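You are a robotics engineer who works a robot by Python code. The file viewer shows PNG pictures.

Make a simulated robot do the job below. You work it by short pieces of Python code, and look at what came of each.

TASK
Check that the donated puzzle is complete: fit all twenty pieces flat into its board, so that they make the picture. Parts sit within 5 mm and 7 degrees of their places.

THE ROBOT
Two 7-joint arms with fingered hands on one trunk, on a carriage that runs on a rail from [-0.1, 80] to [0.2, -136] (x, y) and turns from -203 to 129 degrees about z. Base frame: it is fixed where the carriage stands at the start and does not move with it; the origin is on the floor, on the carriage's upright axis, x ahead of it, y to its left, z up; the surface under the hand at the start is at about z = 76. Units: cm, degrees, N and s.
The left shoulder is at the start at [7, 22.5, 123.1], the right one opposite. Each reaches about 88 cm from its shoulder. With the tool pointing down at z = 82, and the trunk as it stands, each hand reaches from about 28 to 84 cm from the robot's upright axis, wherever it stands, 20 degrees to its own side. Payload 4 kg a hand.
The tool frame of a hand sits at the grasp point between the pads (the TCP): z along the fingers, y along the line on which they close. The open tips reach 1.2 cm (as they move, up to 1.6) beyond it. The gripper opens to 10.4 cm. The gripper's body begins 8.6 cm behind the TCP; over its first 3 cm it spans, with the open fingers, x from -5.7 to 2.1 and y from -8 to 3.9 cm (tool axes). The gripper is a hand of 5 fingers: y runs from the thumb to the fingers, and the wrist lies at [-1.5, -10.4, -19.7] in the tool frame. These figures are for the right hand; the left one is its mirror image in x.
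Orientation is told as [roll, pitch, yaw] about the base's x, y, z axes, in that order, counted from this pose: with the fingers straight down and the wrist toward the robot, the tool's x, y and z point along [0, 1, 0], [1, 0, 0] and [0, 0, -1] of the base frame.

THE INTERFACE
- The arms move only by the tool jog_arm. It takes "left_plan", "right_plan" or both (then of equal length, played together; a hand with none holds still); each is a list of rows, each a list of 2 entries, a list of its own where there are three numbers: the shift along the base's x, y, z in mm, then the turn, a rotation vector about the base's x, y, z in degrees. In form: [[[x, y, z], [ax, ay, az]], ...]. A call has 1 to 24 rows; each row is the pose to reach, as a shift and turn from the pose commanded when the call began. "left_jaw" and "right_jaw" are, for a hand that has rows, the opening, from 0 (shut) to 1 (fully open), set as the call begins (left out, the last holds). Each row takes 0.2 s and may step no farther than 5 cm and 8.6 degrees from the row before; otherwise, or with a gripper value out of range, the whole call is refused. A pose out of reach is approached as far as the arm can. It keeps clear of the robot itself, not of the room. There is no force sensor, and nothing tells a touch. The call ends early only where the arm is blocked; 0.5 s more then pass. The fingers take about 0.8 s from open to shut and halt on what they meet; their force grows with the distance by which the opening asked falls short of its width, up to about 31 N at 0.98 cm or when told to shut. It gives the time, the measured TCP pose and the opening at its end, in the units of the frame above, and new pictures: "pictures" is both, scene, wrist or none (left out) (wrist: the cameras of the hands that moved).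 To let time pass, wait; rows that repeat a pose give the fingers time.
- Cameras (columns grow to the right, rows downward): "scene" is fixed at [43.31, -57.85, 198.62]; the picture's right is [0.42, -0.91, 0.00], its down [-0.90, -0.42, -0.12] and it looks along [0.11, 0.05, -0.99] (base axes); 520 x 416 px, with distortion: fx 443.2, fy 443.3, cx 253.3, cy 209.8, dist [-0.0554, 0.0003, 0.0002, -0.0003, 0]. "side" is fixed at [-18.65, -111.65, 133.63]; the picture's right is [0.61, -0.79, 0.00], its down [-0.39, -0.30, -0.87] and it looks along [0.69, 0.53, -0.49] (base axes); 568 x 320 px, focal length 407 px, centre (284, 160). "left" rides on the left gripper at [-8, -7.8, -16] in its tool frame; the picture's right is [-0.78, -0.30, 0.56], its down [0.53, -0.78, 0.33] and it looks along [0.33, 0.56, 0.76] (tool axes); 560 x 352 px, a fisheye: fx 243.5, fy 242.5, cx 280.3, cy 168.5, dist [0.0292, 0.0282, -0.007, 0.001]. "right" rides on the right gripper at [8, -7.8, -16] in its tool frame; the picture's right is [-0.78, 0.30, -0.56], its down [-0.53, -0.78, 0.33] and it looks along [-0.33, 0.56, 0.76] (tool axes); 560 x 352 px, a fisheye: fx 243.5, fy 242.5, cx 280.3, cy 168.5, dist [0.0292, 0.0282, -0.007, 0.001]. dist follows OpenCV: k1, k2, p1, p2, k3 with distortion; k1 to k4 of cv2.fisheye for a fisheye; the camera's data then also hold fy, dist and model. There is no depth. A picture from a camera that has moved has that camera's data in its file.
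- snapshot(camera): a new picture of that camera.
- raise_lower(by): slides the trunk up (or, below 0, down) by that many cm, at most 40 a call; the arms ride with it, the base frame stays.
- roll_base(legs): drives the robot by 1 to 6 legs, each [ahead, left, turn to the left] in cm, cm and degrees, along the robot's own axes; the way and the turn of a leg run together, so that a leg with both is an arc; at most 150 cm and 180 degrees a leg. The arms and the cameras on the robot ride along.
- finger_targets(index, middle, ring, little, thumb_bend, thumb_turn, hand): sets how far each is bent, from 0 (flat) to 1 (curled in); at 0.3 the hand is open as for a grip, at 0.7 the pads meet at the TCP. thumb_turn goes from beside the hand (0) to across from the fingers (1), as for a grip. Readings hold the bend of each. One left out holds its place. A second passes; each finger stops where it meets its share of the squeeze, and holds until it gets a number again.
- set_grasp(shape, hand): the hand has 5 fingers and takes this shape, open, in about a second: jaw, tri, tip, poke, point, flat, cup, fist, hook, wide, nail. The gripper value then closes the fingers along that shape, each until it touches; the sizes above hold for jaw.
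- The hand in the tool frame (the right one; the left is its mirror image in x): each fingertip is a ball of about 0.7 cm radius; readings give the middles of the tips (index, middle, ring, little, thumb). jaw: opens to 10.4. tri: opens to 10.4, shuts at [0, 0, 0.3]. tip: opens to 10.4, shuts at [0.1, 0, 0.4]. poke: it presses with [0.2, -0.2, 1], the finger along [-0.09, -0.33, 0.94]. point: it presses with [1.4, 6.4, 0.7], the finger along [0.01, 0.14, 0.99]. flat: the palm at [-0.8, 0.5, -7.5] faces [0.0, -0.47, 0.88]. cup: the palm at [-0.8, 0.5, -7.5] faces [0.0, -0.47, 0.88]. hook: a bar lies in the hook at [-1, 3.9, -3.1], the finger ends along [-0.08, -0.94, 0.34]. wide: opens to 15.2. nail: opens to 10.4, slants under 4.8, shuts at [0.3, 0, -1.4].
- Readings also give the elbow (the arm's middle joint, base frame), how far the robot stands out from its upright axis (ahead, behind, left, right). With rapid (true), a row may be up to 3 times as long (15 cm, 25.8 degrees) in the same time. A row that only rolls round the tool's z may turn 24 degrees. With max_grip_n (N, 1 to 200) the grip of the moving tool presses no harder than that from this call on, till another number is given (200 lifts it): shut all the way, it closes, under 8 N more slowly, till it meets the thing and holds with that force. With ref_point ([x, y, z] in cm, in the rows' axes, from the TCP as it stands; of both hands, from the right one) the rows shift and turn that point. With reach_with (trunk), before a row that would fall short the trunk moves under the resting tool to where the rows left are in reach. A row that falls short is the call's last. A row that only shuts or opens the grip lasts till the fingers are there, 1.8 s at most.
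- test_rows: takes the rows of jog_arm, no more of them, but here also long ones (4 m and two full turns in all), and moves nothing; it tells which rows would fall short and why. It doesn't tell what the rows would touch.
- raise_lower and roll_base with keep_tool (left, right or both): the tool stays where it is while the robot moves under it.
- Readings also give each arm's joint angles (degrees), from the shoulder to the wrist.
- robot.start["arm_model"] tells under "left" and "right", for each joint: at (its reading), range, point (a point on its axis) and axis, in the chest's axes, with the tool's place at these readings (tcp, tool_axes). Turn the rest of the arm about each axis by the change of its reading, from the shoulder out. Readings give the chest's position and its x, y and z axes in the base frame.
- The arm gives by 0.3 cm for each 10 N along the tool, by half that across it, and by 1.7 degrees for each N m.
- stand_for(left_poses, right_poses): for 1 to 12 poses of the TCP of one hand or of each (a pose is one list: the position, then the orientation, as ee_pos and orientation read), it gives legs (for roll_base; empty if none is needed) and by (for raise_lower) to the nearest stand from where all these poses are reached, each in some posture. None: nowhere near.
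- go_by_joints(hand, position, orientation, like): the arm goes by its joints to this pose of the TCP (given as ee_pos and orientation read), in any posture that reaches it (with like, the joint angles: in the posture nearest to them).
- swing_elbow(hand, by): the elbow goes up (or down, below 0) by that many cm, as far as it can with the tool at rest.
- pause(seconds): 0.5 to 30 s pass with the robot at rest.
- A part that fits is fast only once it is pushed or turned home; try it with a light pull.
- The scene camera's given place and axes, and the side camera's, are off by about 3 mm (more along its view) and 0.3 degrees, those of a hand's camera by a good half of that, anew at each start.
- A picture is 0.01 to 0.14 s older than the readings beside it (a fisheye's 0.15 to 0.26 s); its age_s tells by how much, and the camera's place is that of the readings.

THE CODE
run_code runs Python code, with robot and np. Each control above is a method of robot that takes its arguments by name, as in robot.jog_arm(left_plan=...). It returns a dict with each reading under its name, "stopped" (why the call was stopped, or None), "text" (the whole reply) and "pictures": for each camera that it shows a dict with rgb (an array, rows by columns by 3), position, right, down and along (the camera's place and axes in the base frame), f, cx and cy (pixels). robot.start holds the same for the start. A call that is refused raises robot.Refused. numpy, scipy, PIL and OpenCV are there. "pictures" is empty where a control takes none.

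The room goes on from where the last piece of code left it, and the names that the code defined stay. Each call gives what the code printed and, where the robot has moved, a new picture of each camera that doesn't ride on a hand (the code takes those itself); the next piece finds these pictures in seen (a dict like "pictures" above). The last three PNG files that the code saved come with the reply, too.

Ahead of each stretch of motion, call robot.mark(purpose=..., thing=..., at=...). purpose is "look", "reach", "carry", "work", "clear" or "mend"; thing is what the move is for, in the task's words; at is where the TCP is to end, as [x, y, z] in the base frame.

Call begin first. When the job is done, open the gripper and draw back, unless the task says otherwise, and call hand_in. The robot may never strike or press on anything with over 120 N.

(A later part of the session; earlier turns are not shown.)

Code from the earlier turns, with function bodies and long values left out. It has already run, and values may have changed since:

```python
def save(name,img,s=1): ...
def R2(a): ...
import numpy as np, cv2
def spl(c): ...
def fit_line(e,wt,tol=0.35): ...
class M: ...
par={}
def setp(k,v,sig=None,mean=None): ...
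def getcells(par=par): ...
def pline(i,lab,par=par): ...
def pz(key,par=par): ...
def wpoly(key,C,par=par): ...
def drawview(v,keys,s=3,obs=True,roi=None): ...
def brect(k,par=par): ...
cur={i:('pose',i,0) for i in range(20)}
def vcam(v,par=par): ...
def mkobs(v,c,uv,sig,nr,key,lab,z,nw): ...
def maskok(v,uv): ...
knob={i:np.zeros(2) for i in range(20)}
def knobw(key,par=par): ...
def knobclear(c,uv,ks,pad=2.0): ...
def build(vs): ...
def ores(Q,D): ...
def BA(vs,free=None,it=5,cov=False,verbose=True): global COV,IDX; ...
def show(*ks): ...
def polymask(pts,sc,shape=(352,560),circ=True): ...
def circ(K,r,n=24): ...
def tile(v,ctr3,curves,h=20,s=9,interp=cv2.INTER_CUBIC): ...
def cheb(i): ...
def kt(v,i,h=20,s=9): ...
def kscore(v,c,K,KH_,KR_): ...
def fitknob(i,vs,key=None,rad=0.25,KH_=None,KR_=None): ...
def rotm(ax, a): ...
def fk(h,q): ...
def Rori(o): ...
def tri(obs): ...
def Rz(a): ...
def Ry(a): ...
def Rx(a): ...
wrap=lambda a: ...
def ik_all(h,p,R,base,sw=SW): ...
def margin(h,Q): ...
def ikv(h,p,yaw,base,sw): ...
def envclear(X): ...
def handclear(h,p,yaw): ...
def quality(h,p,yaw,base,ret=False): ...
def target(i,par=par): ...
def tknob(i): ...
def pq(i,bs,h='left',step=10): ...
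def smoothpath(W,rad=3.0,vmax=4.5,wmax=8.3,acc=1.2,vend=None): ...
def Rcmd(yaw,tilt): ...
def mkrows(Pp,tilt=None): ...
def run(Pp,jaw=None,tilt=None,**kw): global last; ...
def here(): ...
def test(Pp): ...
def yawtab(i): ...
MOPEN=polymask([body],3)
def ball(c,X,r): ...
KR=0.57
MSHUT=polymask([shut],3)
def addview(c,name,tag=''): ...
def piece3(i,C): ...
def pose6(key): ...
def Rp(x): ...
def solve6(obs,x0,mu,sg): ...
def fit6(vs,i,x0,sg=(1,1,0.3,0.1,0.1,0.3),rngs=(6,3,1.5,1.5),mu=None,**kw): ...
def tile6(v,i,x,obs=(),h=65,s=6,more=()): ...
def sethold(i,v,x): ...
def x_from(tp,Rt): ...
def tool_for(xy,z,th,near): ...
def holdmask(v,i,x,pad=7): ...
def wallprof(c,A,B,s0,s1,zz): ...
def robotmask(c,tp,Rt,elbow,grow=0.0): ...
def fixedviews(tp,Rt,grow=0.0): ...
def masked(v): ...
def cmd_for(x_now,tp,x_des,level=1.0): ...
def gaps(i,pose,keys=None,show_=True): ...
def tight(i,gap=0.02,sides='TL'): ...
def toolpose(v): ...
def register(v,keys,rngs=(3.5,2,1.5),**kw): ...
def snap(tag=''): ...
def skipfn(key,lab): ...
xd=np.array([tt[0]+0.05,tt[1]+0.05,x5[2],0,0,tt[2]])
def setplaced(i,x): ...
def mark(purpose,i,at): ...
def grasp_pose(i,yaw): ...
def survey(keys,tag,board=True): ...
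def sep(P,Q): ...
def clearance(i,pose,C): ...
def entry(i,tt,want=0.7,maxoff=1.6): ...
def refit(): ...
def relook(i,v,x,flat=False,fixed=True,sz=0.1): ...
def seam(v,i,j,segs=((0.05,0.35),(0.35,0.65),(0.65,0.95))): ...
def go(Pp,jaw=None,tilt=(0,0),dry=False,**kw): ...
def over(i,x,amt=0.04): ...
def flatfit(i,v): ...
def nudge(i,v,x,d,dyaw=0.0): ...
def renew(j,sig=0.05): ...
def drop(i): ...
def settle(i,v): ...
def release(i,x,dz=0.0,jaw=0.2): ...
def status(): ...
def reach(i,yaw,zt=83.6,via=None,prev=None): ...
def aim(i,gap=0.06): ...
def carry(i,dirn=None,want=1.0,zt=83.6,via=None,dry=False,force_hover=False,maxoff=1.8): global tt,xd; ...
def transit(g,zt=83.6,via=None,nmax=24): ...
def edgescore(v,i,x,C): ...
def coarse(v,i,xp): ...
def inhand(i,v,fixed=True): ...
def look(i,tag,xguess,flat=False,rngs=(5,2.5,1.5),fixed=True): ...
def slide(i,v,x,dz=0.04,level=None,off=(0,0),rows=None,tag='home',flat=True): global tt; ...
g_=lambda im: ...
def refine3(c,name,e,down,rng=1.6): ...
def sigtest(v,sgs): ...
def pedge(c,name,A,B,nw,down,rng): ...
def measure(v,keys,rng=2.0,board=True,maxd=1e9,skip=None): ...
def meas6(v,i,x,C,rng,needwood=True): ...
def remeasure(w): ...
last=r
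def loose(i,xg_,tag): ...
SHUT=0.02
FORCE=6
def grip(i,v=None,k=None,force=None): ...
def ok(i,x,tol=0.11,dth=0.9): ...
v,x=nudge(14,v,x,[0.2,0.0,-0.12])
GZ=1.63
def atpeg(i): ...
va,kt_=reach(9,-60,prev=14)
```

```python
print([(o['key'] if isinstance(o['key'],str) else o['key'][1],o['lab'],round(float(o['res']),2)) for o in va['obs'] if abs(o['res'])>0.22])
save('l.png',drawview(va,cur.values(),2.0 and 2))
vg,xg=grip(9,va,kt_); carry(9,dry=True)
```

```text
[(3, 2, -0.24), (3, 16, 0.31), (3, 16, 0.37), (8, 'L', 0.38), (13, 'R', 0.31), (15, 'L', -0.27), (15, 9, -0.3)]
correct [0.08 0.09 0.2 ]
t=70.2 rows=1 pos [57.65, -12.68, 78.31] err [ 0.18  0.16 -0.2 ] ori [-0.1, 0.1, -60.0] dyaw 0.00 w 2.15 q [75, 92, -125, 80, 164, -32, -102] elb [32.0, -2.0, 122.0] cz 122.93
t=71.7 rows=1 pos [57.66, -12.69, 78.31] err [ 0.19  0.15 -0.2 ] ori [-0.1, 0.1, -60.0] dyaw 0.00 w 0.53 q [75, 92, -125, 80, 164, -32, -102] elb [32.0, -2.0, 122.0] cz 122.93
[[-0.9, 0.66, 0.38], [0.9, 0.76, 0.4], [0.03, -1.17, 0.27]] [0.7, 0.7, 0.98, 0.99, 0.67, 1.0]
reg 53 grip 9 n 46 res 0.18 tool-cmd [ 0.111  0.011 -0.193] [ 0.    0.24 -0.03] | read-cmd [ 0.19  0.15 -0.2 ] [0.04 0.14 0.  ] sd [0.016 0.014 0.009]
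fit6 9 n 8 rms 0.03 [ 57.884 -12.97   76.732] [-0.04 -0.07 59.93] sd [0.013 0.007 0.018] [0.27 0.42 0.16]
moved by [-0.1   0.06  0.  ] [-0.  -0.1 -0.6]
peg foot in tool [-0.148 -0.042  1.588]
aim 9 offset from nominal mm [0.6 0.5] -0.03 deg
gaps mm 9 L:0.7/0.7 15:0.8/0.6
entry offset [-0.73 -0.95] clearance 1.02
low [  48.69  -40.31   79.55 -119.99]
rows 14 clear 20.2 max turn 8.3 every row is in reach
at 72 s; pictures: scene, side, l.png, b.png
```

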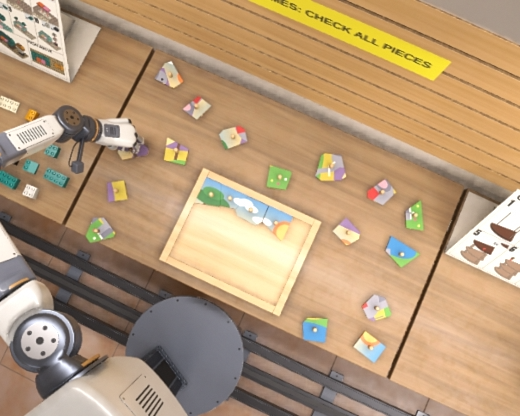

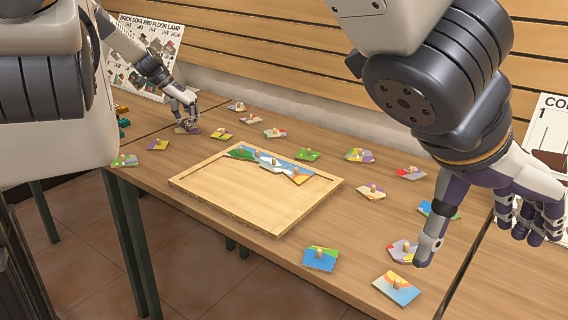

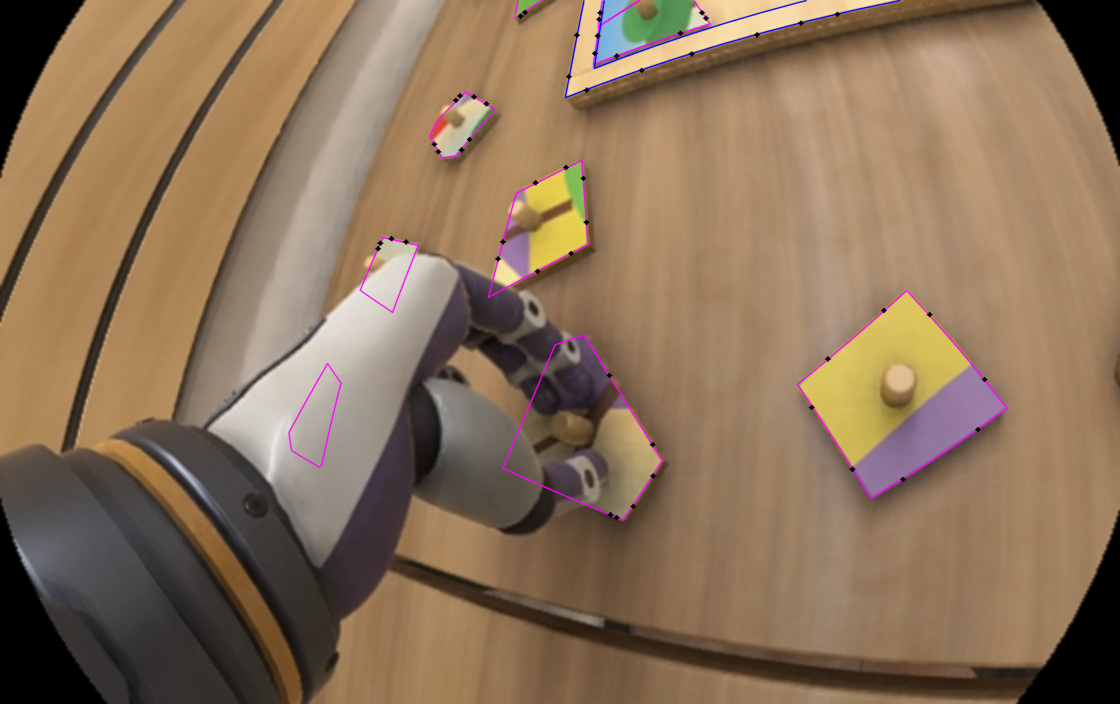

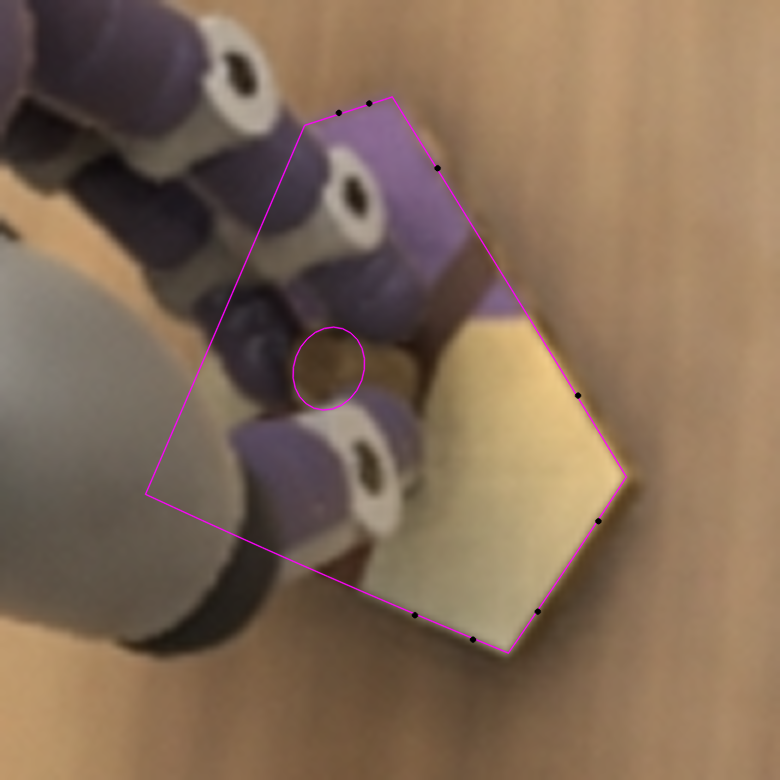

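```python
GOFF=np.array([-0.08,0.03])
carry(9,want=0.9); print(np.array(last['left_fingertips'])[[0,1,4]].tolist()); v,x=look(9,'entry 9',xd)
```

```text
aim 9 offset from nominal mm [0.6 0.5] -0.03 deg
gaps mm 9 L:0.7/0.7 15:0.8/0.6
entry offset [-0.64 -0.83] clearance 0.90
low [  48.78  -40.19   79.55 -119.99]
rows 14 clear 20.2 max turn 8.3 every row is in reach
t=75.0 rows=14 pos [48.91, -39.9, 79.39] err [ 0.13  0.29 -0.16] ori [0.0, 0.2, -119.9] dyaw 0.09 w 0.42 q [76, 69, -115, 100, 124, -42, -90] elb [43.0, -10.0, 119.0] cz 123.04
[[-0.9, 0.66, 0.38], [0.9, 0.76, 0.4], [0.03, -1.17, 0.27]]
reg 54 entry 9 n 64 res 0.13 tool-cmd [ 0.063  0.149 -0.277] [0.31 0.09 0.14] | read-cmd [ 0.13  0.29 -0.16] [ 0.17 -0.1   0.09] sd [0.018 0.02  0.008]
pred [ 48.871 -40.378  77.688] [ 0.02 -0.02  0.11]
fit6 9 n 8 rms 0.04 [ 48.871 -40.414  77.708] [-0.55  0.25 -1.95] sd [0.011 0.033 0.046] [0.91 0.95 0.22]
fit6 9 n 14 rms 0.17 [ 48.865 -40.383  77.744] [ 0.15  0.94 -1.82] sd [0.01  0.029 0.033] [0.85 0.82 0.21]
gaps mm 9 L:5.5/6.4 15:6.7/8.6
peg foot in tool [-0.14 -0.05  1.53] lowest edge above floor -0.08
at 75 s; pictures: scene, side, a.png
```

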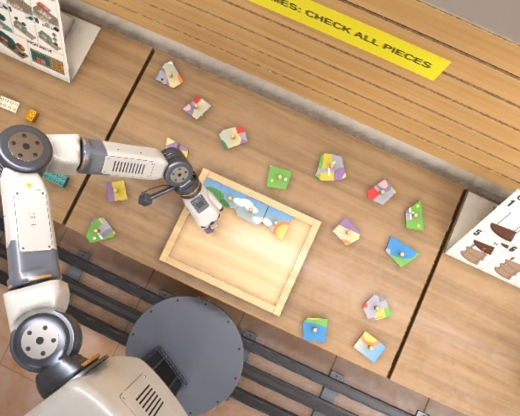

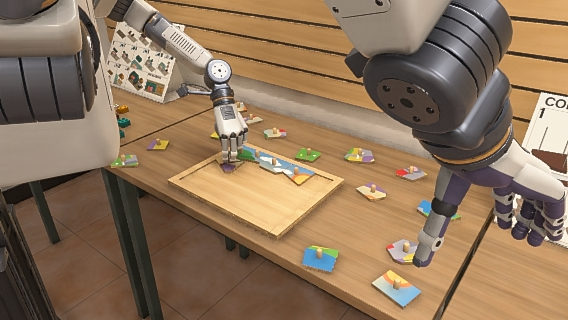

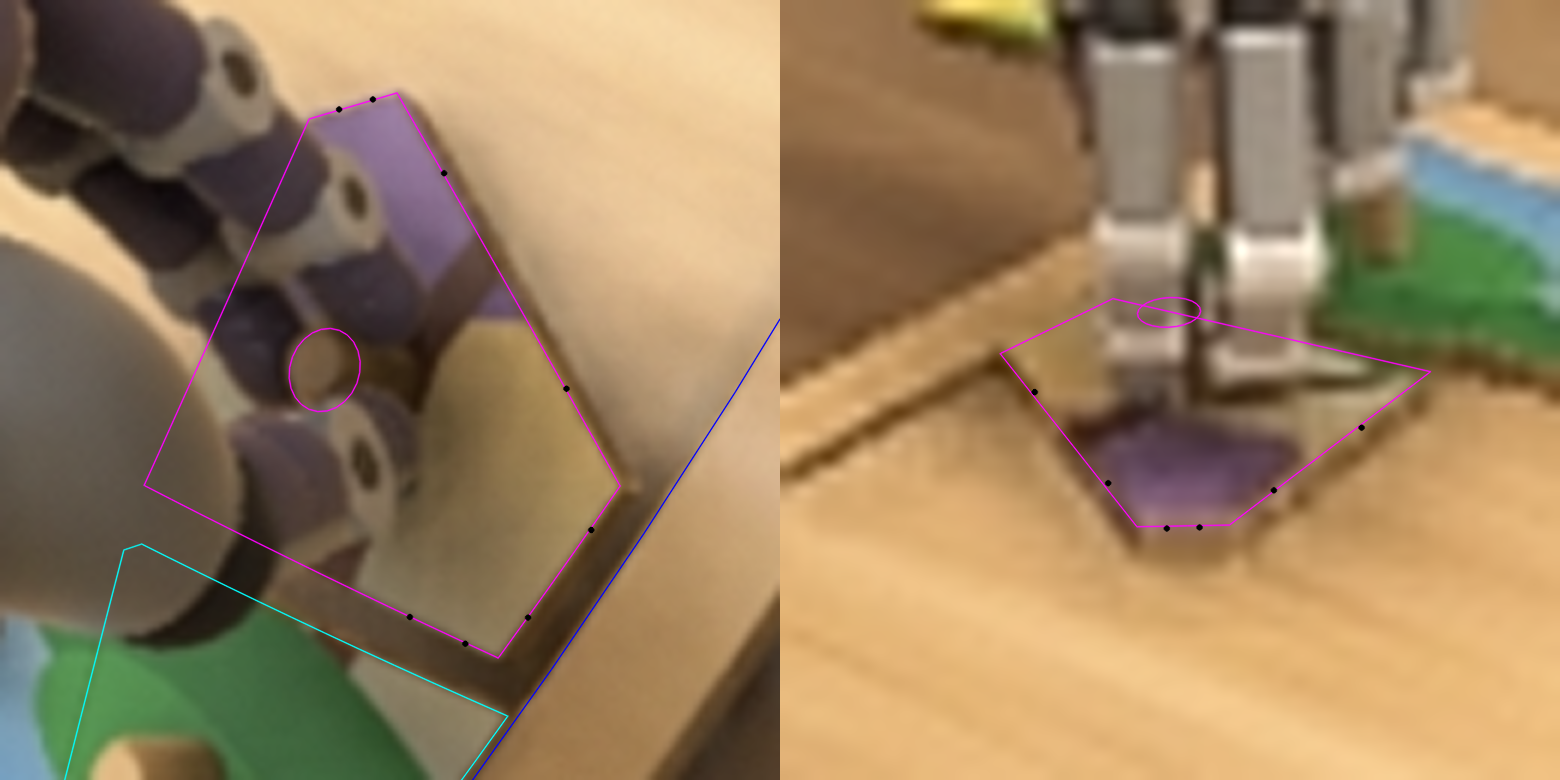

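```python
v,x=slide(9,v,x,dz=0.06,off=(0.07,0.06))
if ok(9,x): vr=release(9,x); status()
print(yawtab(3))
```

```text
aim 9 offset from nominal mm [0.6 0.5] -0.03 deg
step [0.64 0.57 0.07 1.8 ] tilt [ 0. -0.]
peg foot in tool [-0.139 -0.047  1.529]
t=75.9 rows=3 pos [49.49, -39.59, 79.56] err [ 0.07  0.03 -0.07] ori [-0.2, 0.1, -118.5] dyaw -0.30 w 0.42 q [75, 70, -115, 99, 125, -42, -90] elb [42.0, -10.0, 119.0] cz 123.02
[[-0.9, 0.66, 0.38], [0.9, 0.76, 0.4], [0.03, -1.17, 0.27]]
reg 55 home 9 n 66 res 0.11 tool-cmd [ 0.002 -0.07  -0.152] [ 0.22  0.06 -0.31] | read-cmd [ 0.07  0.03 -0.07] [ 0.15  0.13 -0.3 ] sd [0.018 0.019 0.008]
pred [ 49.456 -40.034  77.942] [ 0.08  0.9  -0.48]
fit6 9 n 6 rms 0.02 [ 49.437 -40.012  77.924] [ 0.38  0.48 -0.98] sd [0.008 0.02  0.035] [0.43 0.51 0.19]
gaps mm 9 L:1.9/2.4 15:0.7/1.6
aim 9 offset from nominal mm [0.6 0.5] -0.03 deg
from aim mm [-0.1 -1.4] -0.95 deg height 0.17
-90:24 -80:26 -70:29 -60:33 -50:37 -40:40 -30:37 -20:37 -10:35 0:39 10:38 20:41 30:40 40:36 50:33 60:30 70:27 80:25 90:24 100:20 110:6
at 76 s; pictures: scene, side, a.png
```

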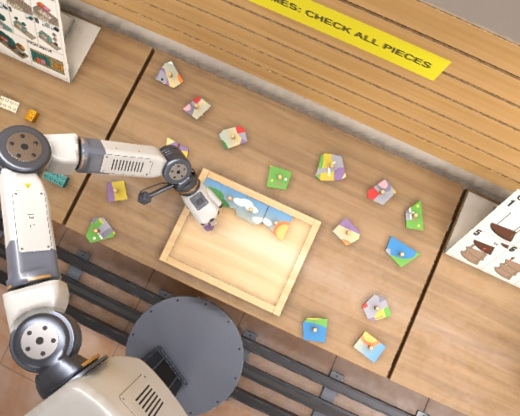

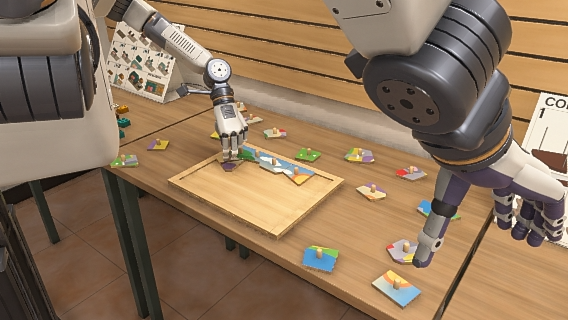

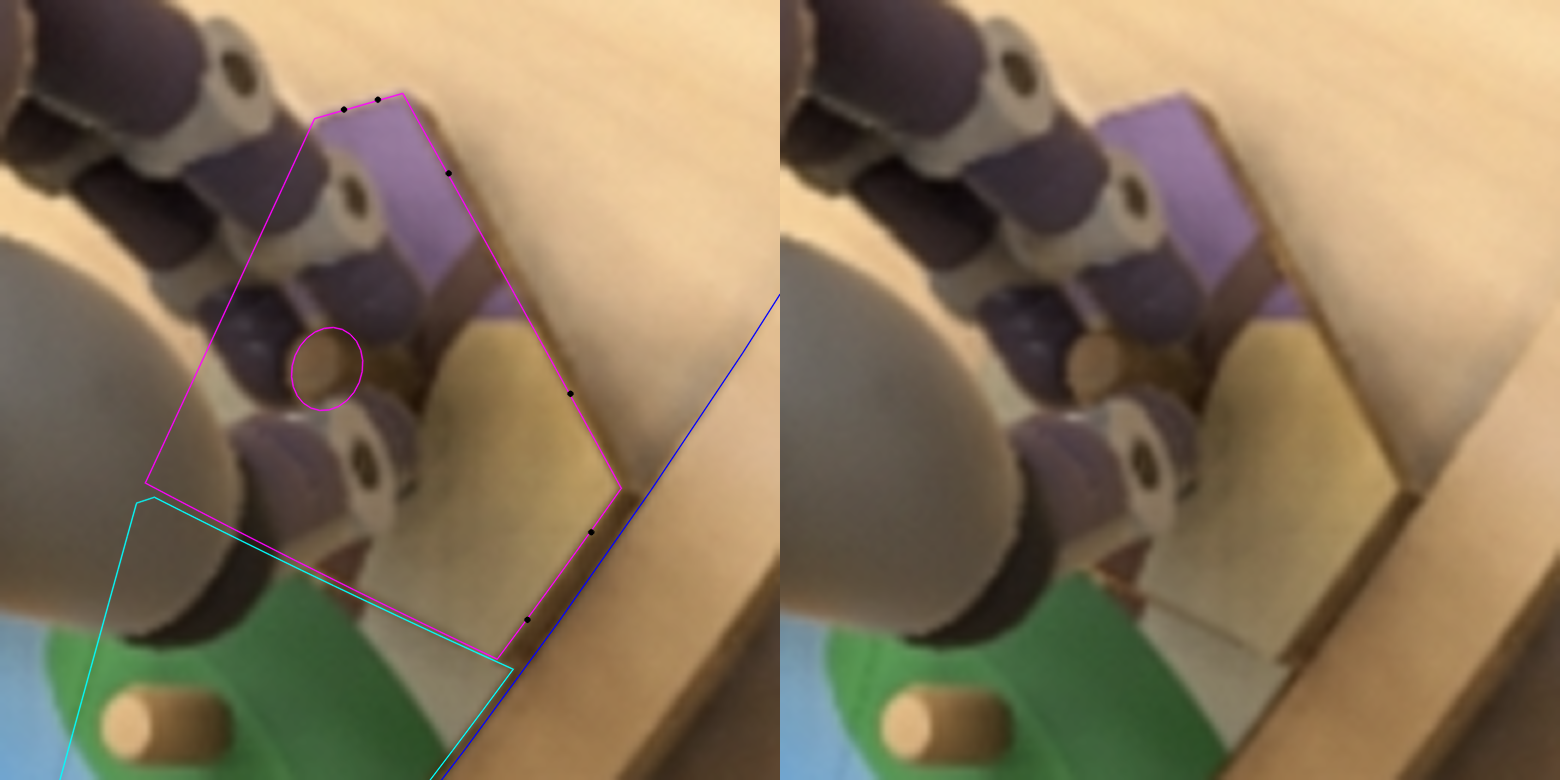

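```python
v,x=nudge(9,v,x,[0.06,0.17,-0.1],1.0)
if ok(9,x): vr=release(9,x); status()
```

```text
peg foot in tool [-0.164 -0.059  1.545]
t=76.4 rows=1 pos [49.46, -39.45, 79.5] err [-0.02  0.   -0.03] ori [-0.2, 0.1, -117.2] dyaw -0.00 w 0.43 q [75, 70, -115, 99, 125, -41, -90] elb [42.0, -9.0, 119.0] cz 123.02
reg 56 nudge 9 n 68 res 0.16 tool-cmd [ 0.027 -0.055 -0.098] [ 0.26  0.07 -0.76] | read-cmd [-0.02  0.   -0.03] [ 0.15  0.14 -0.  ] sd [0.017 0.019 0.008]
pred [ 49.524 -39.826  77.879] [ 0.41  0.49 -0.43]
fit6 9 n 6 rms 0.06 [ 49.505 -39.865  77.893] [0.47 0.52 0.12] sd [0.009 0.022 0.035] [0.47 0.55 0.2 ]
gaps mm 9 L:0.6/0.6 15:0.3/-0.1
aim 9 offset from nominal mm [0.6 0.5] -0.03 deg
from aim mm [0.6 0.1] 0.15 deg height 0.14
t=77.7 rows=1 pos [49.54, -39.41, 79.51] err [ 0.06  0.04 -0.02] ori [-0.2, 0.2, -117.1] dyaw 0.10 w 2.27 q [75, 70, -115, 99, 125, -41, -90] elb [42.0, -9.0, 119.0] cz 123.02
reg 57 released 9 n 68 res 0.10 tool-cmd [ 0.059  0.037 -0.197] [ 0.26  0.05 -0.  ] | read-cmd [ 0.06  0.04 -0.02] [0.24 0.09 0.1 ] sd [0.016 0.018 0.008]
neighbours moved mm {15: [-0.0, -0.0, 0.1]}
shift on release mm [0.1 0.1] 0.08 deg
gaps mm 9 L:0.5/0.4 15:0.1/-0.3
off nominal mm/deg 15:(0.2,0.7,-0.1) 1:(0.8,1.6,-0.2) 4:(-0.3,2.9,-0.2) 14:(0.9,2.1,0.2) 9:(1.3,0.8,0.2)
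at 78 s; pictures: scene, side, a.png, b.png
```

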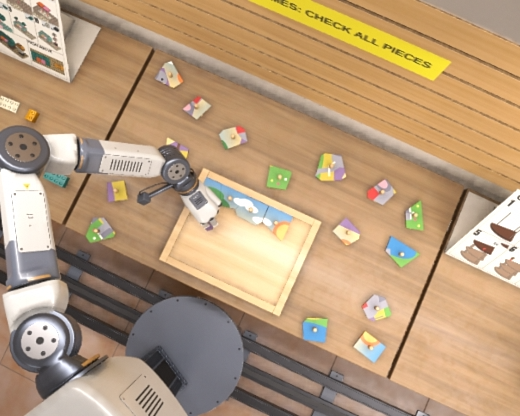

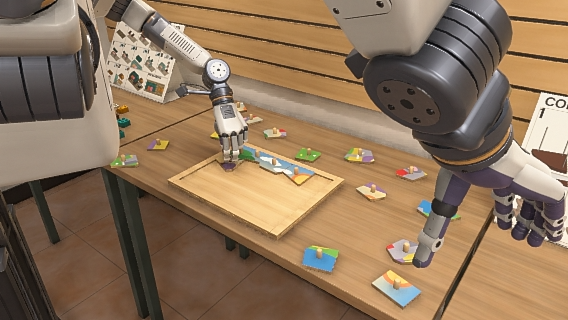

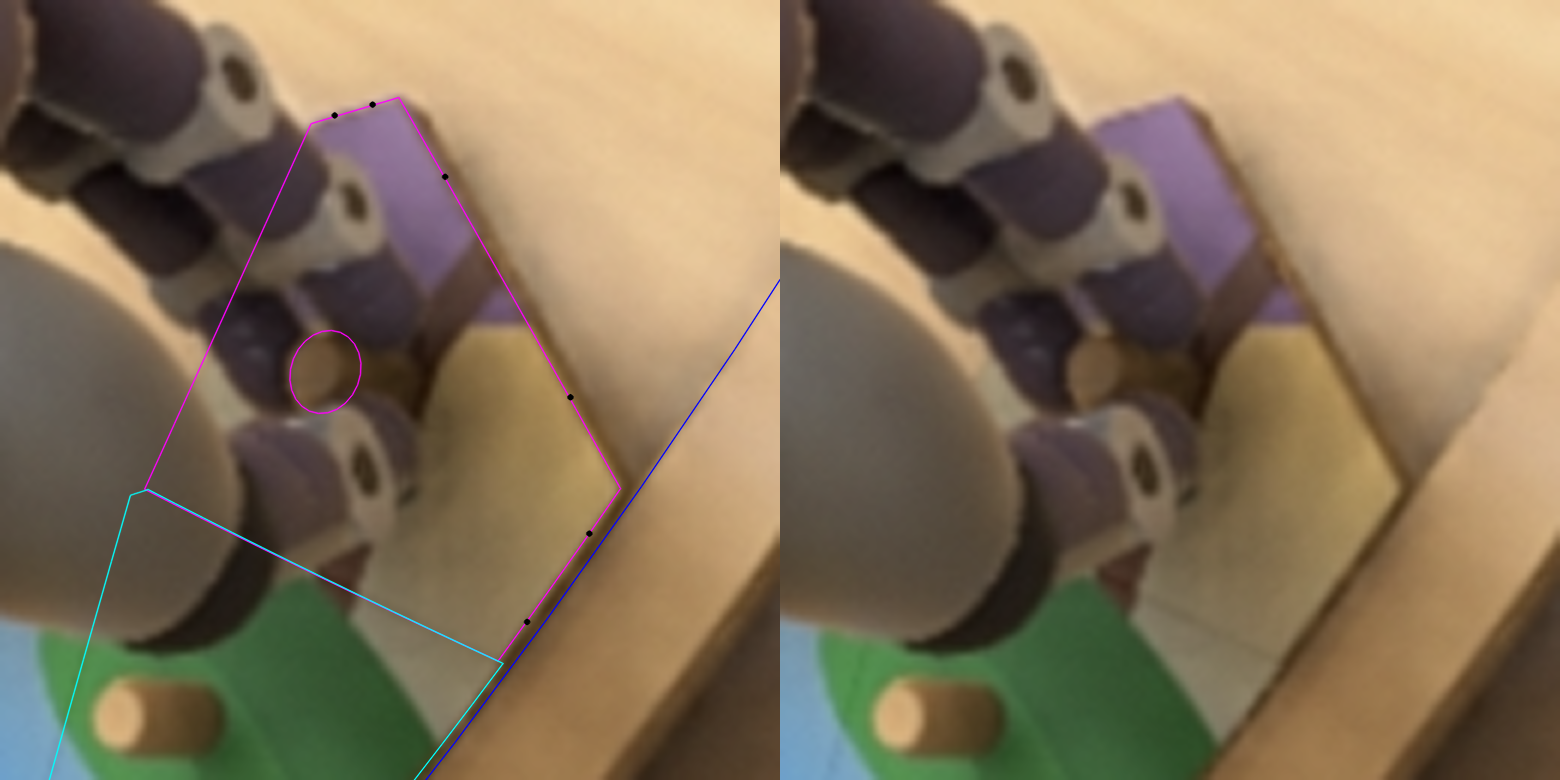

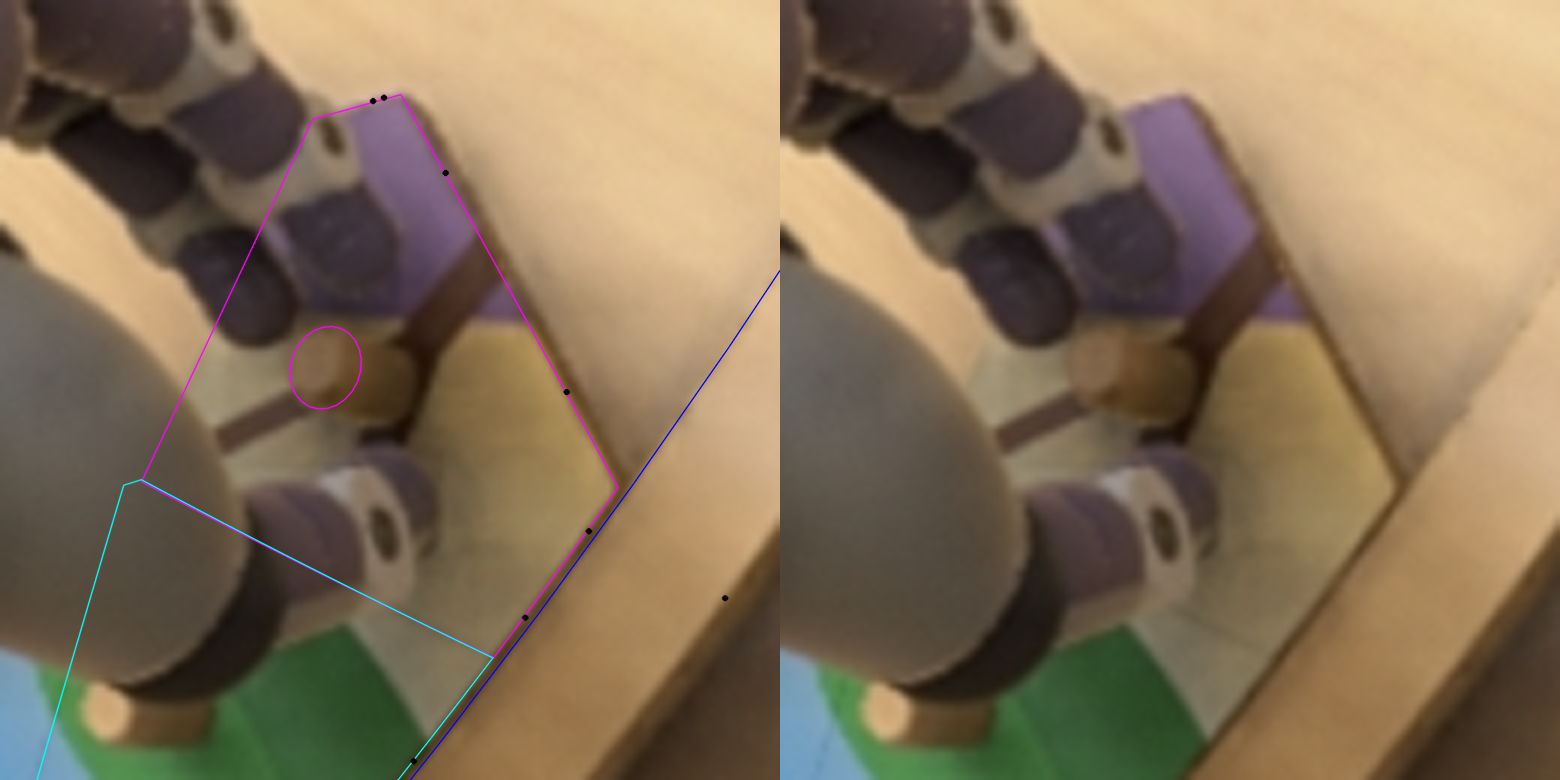

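```python
bias=np.array([0.03,0.0,-0.16])
def grip(i,v=None,k=None,force=None):
    if k is not None:
        e=k-np.r_[GOFF,GZ]
        if abs(e[0])>0.19 or abs(e[1])>0.3 or not -0.11<e[2]<0.13:
            d=v['Rt']@e; print('correct',d.round(2)); run(np.array([here()+[*(d*1.1),0]]))
    r=run(np.array([here()]),jaw=SHUT,max_grip_n=force or FORCE); print(np.array(r['left_fingertips'])[[0,1,4]].tolist(),r['left_bend'])
    v=snap('grip %d'%i); x0=pose6(cur[i]); v['mask']=holdmask(v,i,x0); register(v,[k for j,k in cur.items() if j!=i],rngs=(6,3,1.5),skip=skipfn)
    vh=dict(v,mask=MSHUT); x,o=fit6([vh],i,x0,sg=(1,1,0.02,0.008,0.008,0.3)); print('moved by',(x-x0)[:3].round(2),np.degrees(x-x0)[3:].round(1)); sethold(i,v,x); v['obs']=[]
    save('b.png',g_(tile6(vh,i,x,o,55,6))); 
    assert r['left_gripper_width']<0.9 and len(o)>=4
    return v,x
va,kt_=reach(3,-30,prev=9)
```

```text
rows 16 clear 9.2 max turn 7.8 every row is in reach
t=81.4 rows=16 pos [72.67, -37.22, 78.2] err [ 0.02  0.06 -0.32] ori [0.0, 0.2, -30.3] dyaw -0.30 w 2.33 q [76, 61, -116, 78, 61, -18, 41] elb [45.0, -14.0, 118.0] cz 122.98
reg 58 around 3 n 42 res 0.13 tool-cmd [ 0.003  0.016 -0.209] [ 0.12  0.18 -0.28] | read-cmd [ 0.02  0.06 -0.32] [ 0.1   0.17 -0.3 ] sd [0.017 0.015 0.006]
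peg shift [ 0.   -0.06] peg foot in tool [-0.13   0.101  1.581] tips [[-0.89, 1.8, 0.45], [0.83, 1.82, 0.4], [0.05, -1.94, 0.31]]
board moved? [0.004 0.009] 0.018 deg sd [0.0097 0.0099 0.0008]
N 2454 robust chi 0.54 le54:64/0.12px le57:74/0.10px le58:42/0.07px si59:10/0.17px sc60:8/0.08px
zt 76.721 zr 77.507 zb 77.749 g 0.051 HW [23.914 31.918] bin [24.109 32.154] cam [ 0.0293 -0.064  -0.4462 -0.0013 -0.0023 -0.0009]
gaps mm 9 L:0.6/0.5 15:0.2/0.1
off nominal mm/deg 15:(0.3,0.6,0.0) 1:(0.7,1.6,-0.2) 4:(-0.3,2.9,-0.1) 14:(0.8,2.1,0.2) 9:(1.2,0.7,0.2) 
reg 58 around 3 n 42 res 0.07 tool-cmd [ 0.022  0.021 -0.206] [ 0.11  0.19 -0.29] | read-cmd [ 0.02  0.06 -0.32] [ 0.1   0.17 -0.3 ] sd [0.017 0.015 0.006]
peg foot in tool [-0.12  0.11  1.59]
at 81 s; pictures: scene, side, a.png
```

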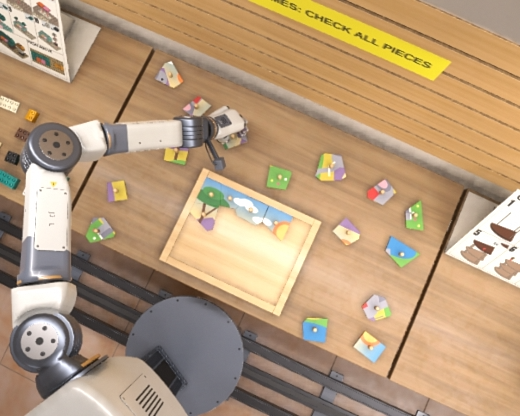

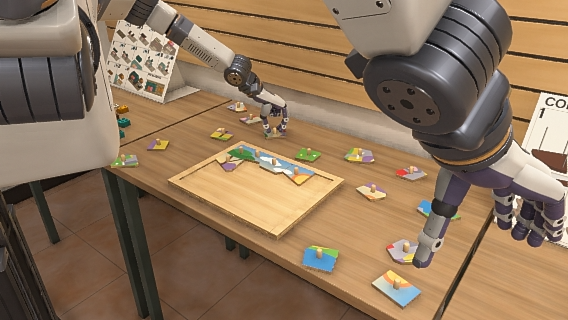

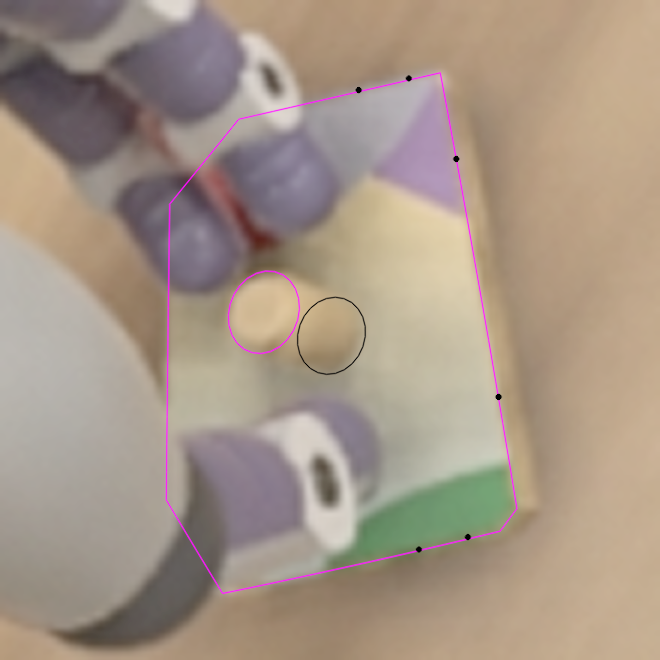

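```python
bias=np.array([0.03,0.02,-0.2])
vg,xg=grip(3,va,kt_); carry(3,want=0.85,maxoff=2.6); print(np.array(last['left_fingertips'])[[0,1,4]].tolist()); v,x=look(3,'entry 3',xd)
```

```text
t=82.9 rows=1 pos [72.67, -37.19, 78.21] err [ 0.02  0.09 -0.31] ori [0.0, 0.1, -30.3] dyaw -0.30 w 0.78 q [76, 61, -116, 78, 61, -18, 41] elb [45.0, -14.0, 118.0] cz 122.98
[[-0.76, 1.0, 0.44], [0.86, 0.96, 0.29], [0.07, -0.99, 0.22]] [0.68, 0.7, 0.98, 0.99, 0.67, 1.0]
reg 61 grip 3 n 36 res 0.07 tool-cmd [ 0.018  0.052 -0.233] [ 0.11  0.17 -0.27] | read-cmd [ 0.02  0.09 -0.31] [ 0.05  0.09 -0.3 ] sd [0.018 0.016 0.006]
fit6 3 n 6 rms 0.10 [ 73.053 -37.34   76.71 ] [  0.61   0.49 126.17] sd [0.014 0.008 0.019] [0.34 0.4  0.24]
moved by [ 0.11 -0.03 -0.01] [0.6 0.5 1.1]
peg foot in tool [-0.12   0.242  1.572]
aim 3 offset from nominal mm [-0.6  1. ] 0.23 deg
gaps mm 3 1:2.6/2.3 4:-0.1/-0.2 9:0.4/0.3 15:1.2/1.2
entry offset [-2.21 -1.28] clearance 0.86
low [  48.51  -46.55   79.77 -156.21]
rows 22 clear 9.2 max turn 8.2 every row is in reach
t=87.7 rows=22 pos [48.52, -46.65, 79.78] err [ 0.01 -0.1   0.01] ori [-0.2, -0.2, -156.4] dyaw -0.19 w 0.74 q [70, 52, -104, 89, 118, -66, -106] elb [47.0, -19.0, 115.0] cz 123.2
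[[-0.86, 0.96, 0.3], [0.96, 0.97, 0.39], [-0.08, -1.04, 0.32]]
reg 62 entry 3 n 62 res 0.08 tool-cmd [ 0.034 -0.1    0.101] [ 0.13  0.23 -0.09] | read-cmd [ 0.01 -0.1   0.01] [ 0.1   0.26 -0.19] sd [0.013 0.019 0.007]
pred [ 48.221 -46.892  78.3  ] [ 0.09 -0.37  0.14]
fit6 3 n 6 rms 0.01 [ 48.198 -46.861  78.316] [ 0.72  0.44 -1.5 ] sd [0.018 0.035 0.074] [1.32 0.72 0.34]
fit6 3 n 12 rms 0.26 [ 48.207 -46.839  78.352] [ 1.08 -0.11 -1.27] sd [0.012 0.029 0.034] [1.17 0.42 0.27]
gaps mm 3 1:26.5/27.4 4:3.0/3.3 9:8.4/10.0 15:25.6/25.6
peg foot in tool [-0.17  0.23  1.52] lowest edge above floor 0.55
at 88 s; pictures: scene, side, b.png, a.png
```

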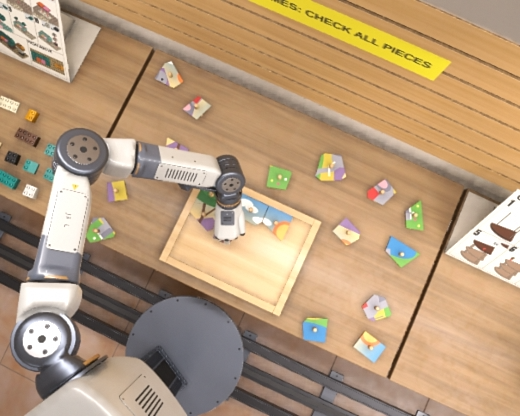

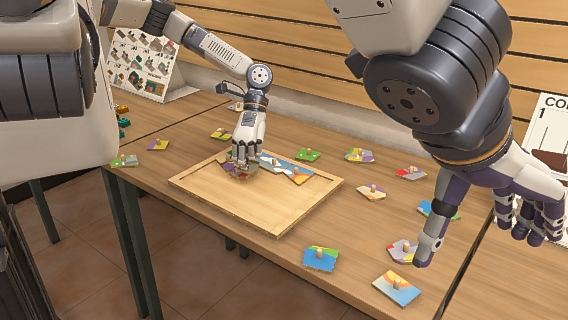

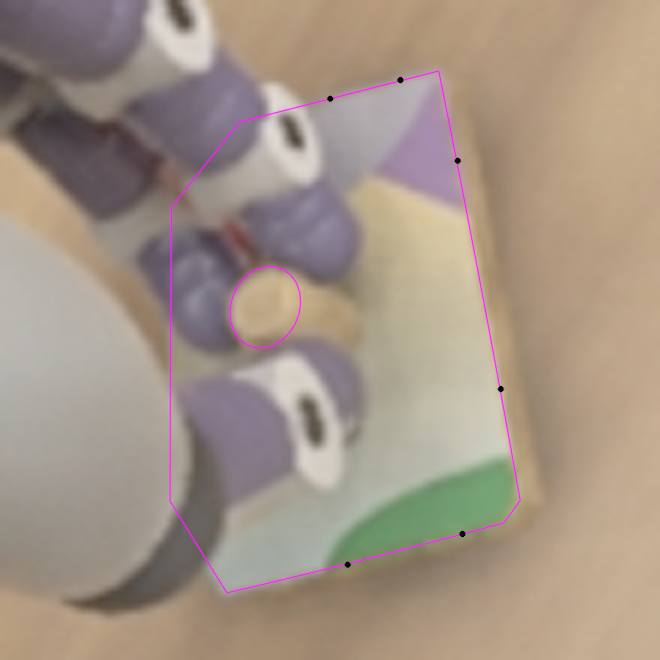

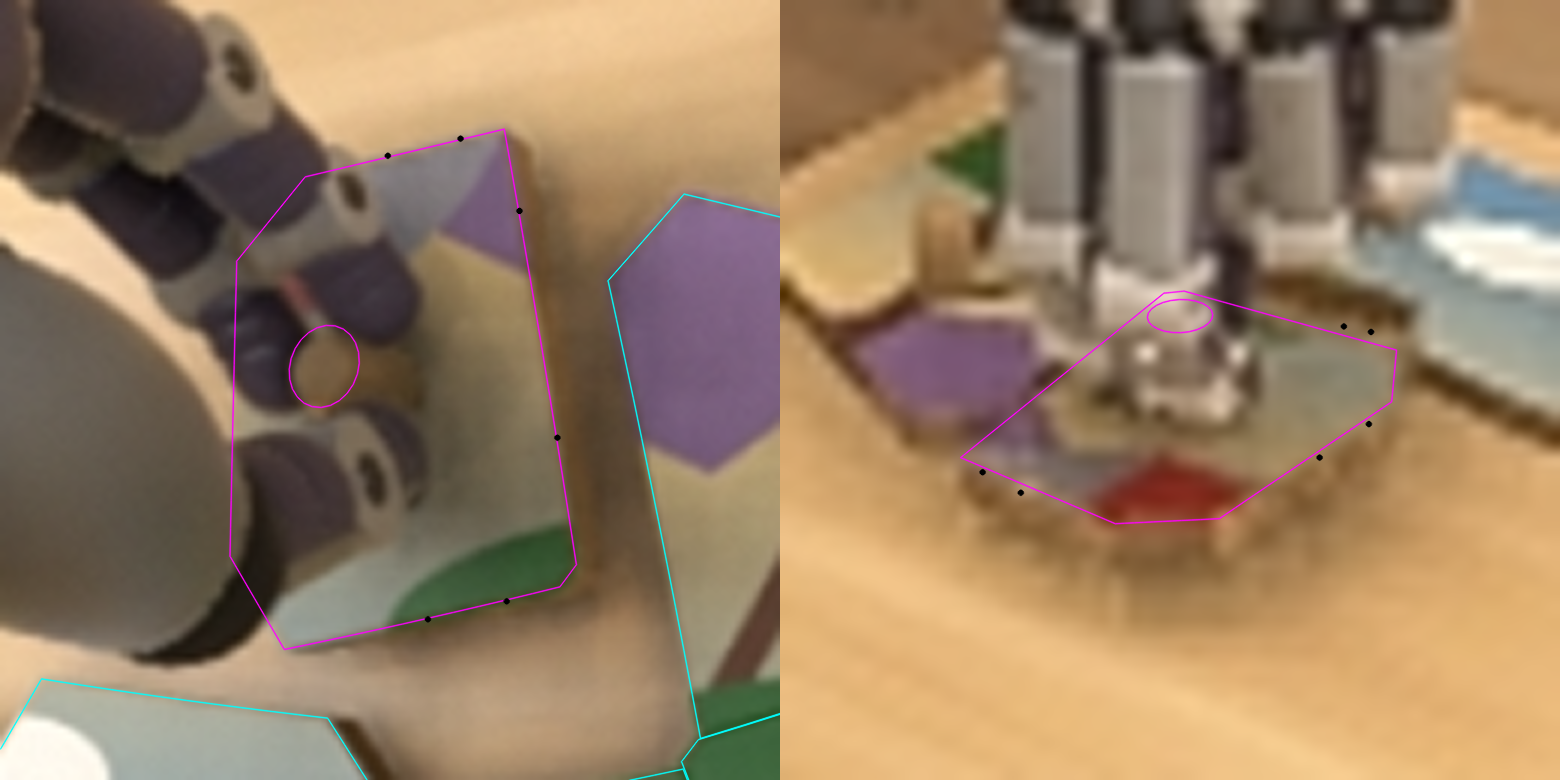

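```python
def ok(i,x,tol=0.12,dth=1.0,t=None):
    t=aim(i) if t is None else t; d=x[:2]-t[:2]; dn=x[:2]-target(i)[:2]; print('from aim mm',(d*10).round(1),'from nominal',(dn*10).round(1),'%.2f deg'%np.degrees(x[5]-t[2]),'height %.2f'%(x[2]-par['zb'][0]))
    return d[0]>-tol and d[1]>-tol and np.linalg.norm(dn)<0.36 and abs(np.degrees(x[5]-t[2]))<dth and x[2]-par['zb'][0]<0.22
v,x=slide(3,v,x,dz=0.08,off=(0.22,0.04),rows=4)
if ok(3,x): vr=release(3,x); status()
```

```text
aim 3 offset from nominal mm [-0.6  1. ] 0.23 deg
step [ 2.44  1.39 -0.52  1.5 ] tilt [-0. -0.]
peg foot in tool [-0.17   0.228  1.517]
t=89.0 rows=4 pos [50.91, -45.17, 79.27] err [-0.04 -0.01  0.02] ori [-0.1, 0.0, -154.7] dyaw 0.01 w 0.8 q [69, 52, -102, 84, 120, -68, -110] elb [47.0, -18.0, 115.0] cz 123.2
[[-0.89, 1.08, 0.32], [0.96, 0.97, 0.39], [-0.03, -0.9, 0.23]]
reg 63 home 3 n 66 res 0.12 tool-cmd [-0.037 -0.097 -0.052] [0.18 0.04 0.02] | read-cmd [-0.04 -0.01  0.02] [0.09 0.07 0.01] sd [0.012 0.018 0.006]
pred [ 50.586 -45.456  77.674] [ 1.13 -0.3   0.34]
fit6 3 n 2 rms 0.02 [ 50.605 -45.411  77.748] [-0.   -0.    0.09] sd [0.018 0.08  0.01 ] [0.23 0.23 0.77]
gaps mm 3 1:0.6/0.4 4:-0.6/-0.6 9:-0.3/-0.2 15:-0.5/-0.5
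aim 3 offset from nominal mm [-0.6  1. ] 0.23 deg
from aim mm [1.7 0.9] from nominal [1.2 1.9] -0.14 deg height -0.00
t=90.3 rows=1 pos [50.94, -45.11, 79.16] err [-0.01  0.05 -0.09] ori [-0.2, 0.1, -154.7] dyaw 0.01 w 2.37 q [69, 52, -102, 84, 120, -68, -110] elb [47.0, -18.0, 115.0] cz 123.19
reg 64 released 3 n 66 res 0.11 tool-cmd [ 0.025 -0.014 -0.124] [ 0.26 -0.03  0.03] | read-cmd [-0.01  0.05 -0.09] [0.23 0.02 0.01] sd [0.011 0.017 0.006]
neighbours moved mm {1: [-0.0, 0.0, 0.0], 4: [0.6, -0.0, 0.0], 9: [-0.1, -0.0, -0.4], 15: [0.5, 0.0, -0.0]}
shift on release mm [-0. -0.] -0.03 deg
gaps mm 3 1:0.6/0.4 4:-0.2/-0.2 9:-0.1/-0.4 15:-0.2/-0.2
off nominal mm/deg 15:(0.8,0.7,0.0) 1:(0.7,1.6,-0.2) 4:(0.3,2.9,-0.1) 14:(0.8,2.1,0.2) 9:(1.1,0.6,-0.3) 3:(1.2,1.9,0.1)
at 90 s; pictures: scene, side, a.png, b.png
```

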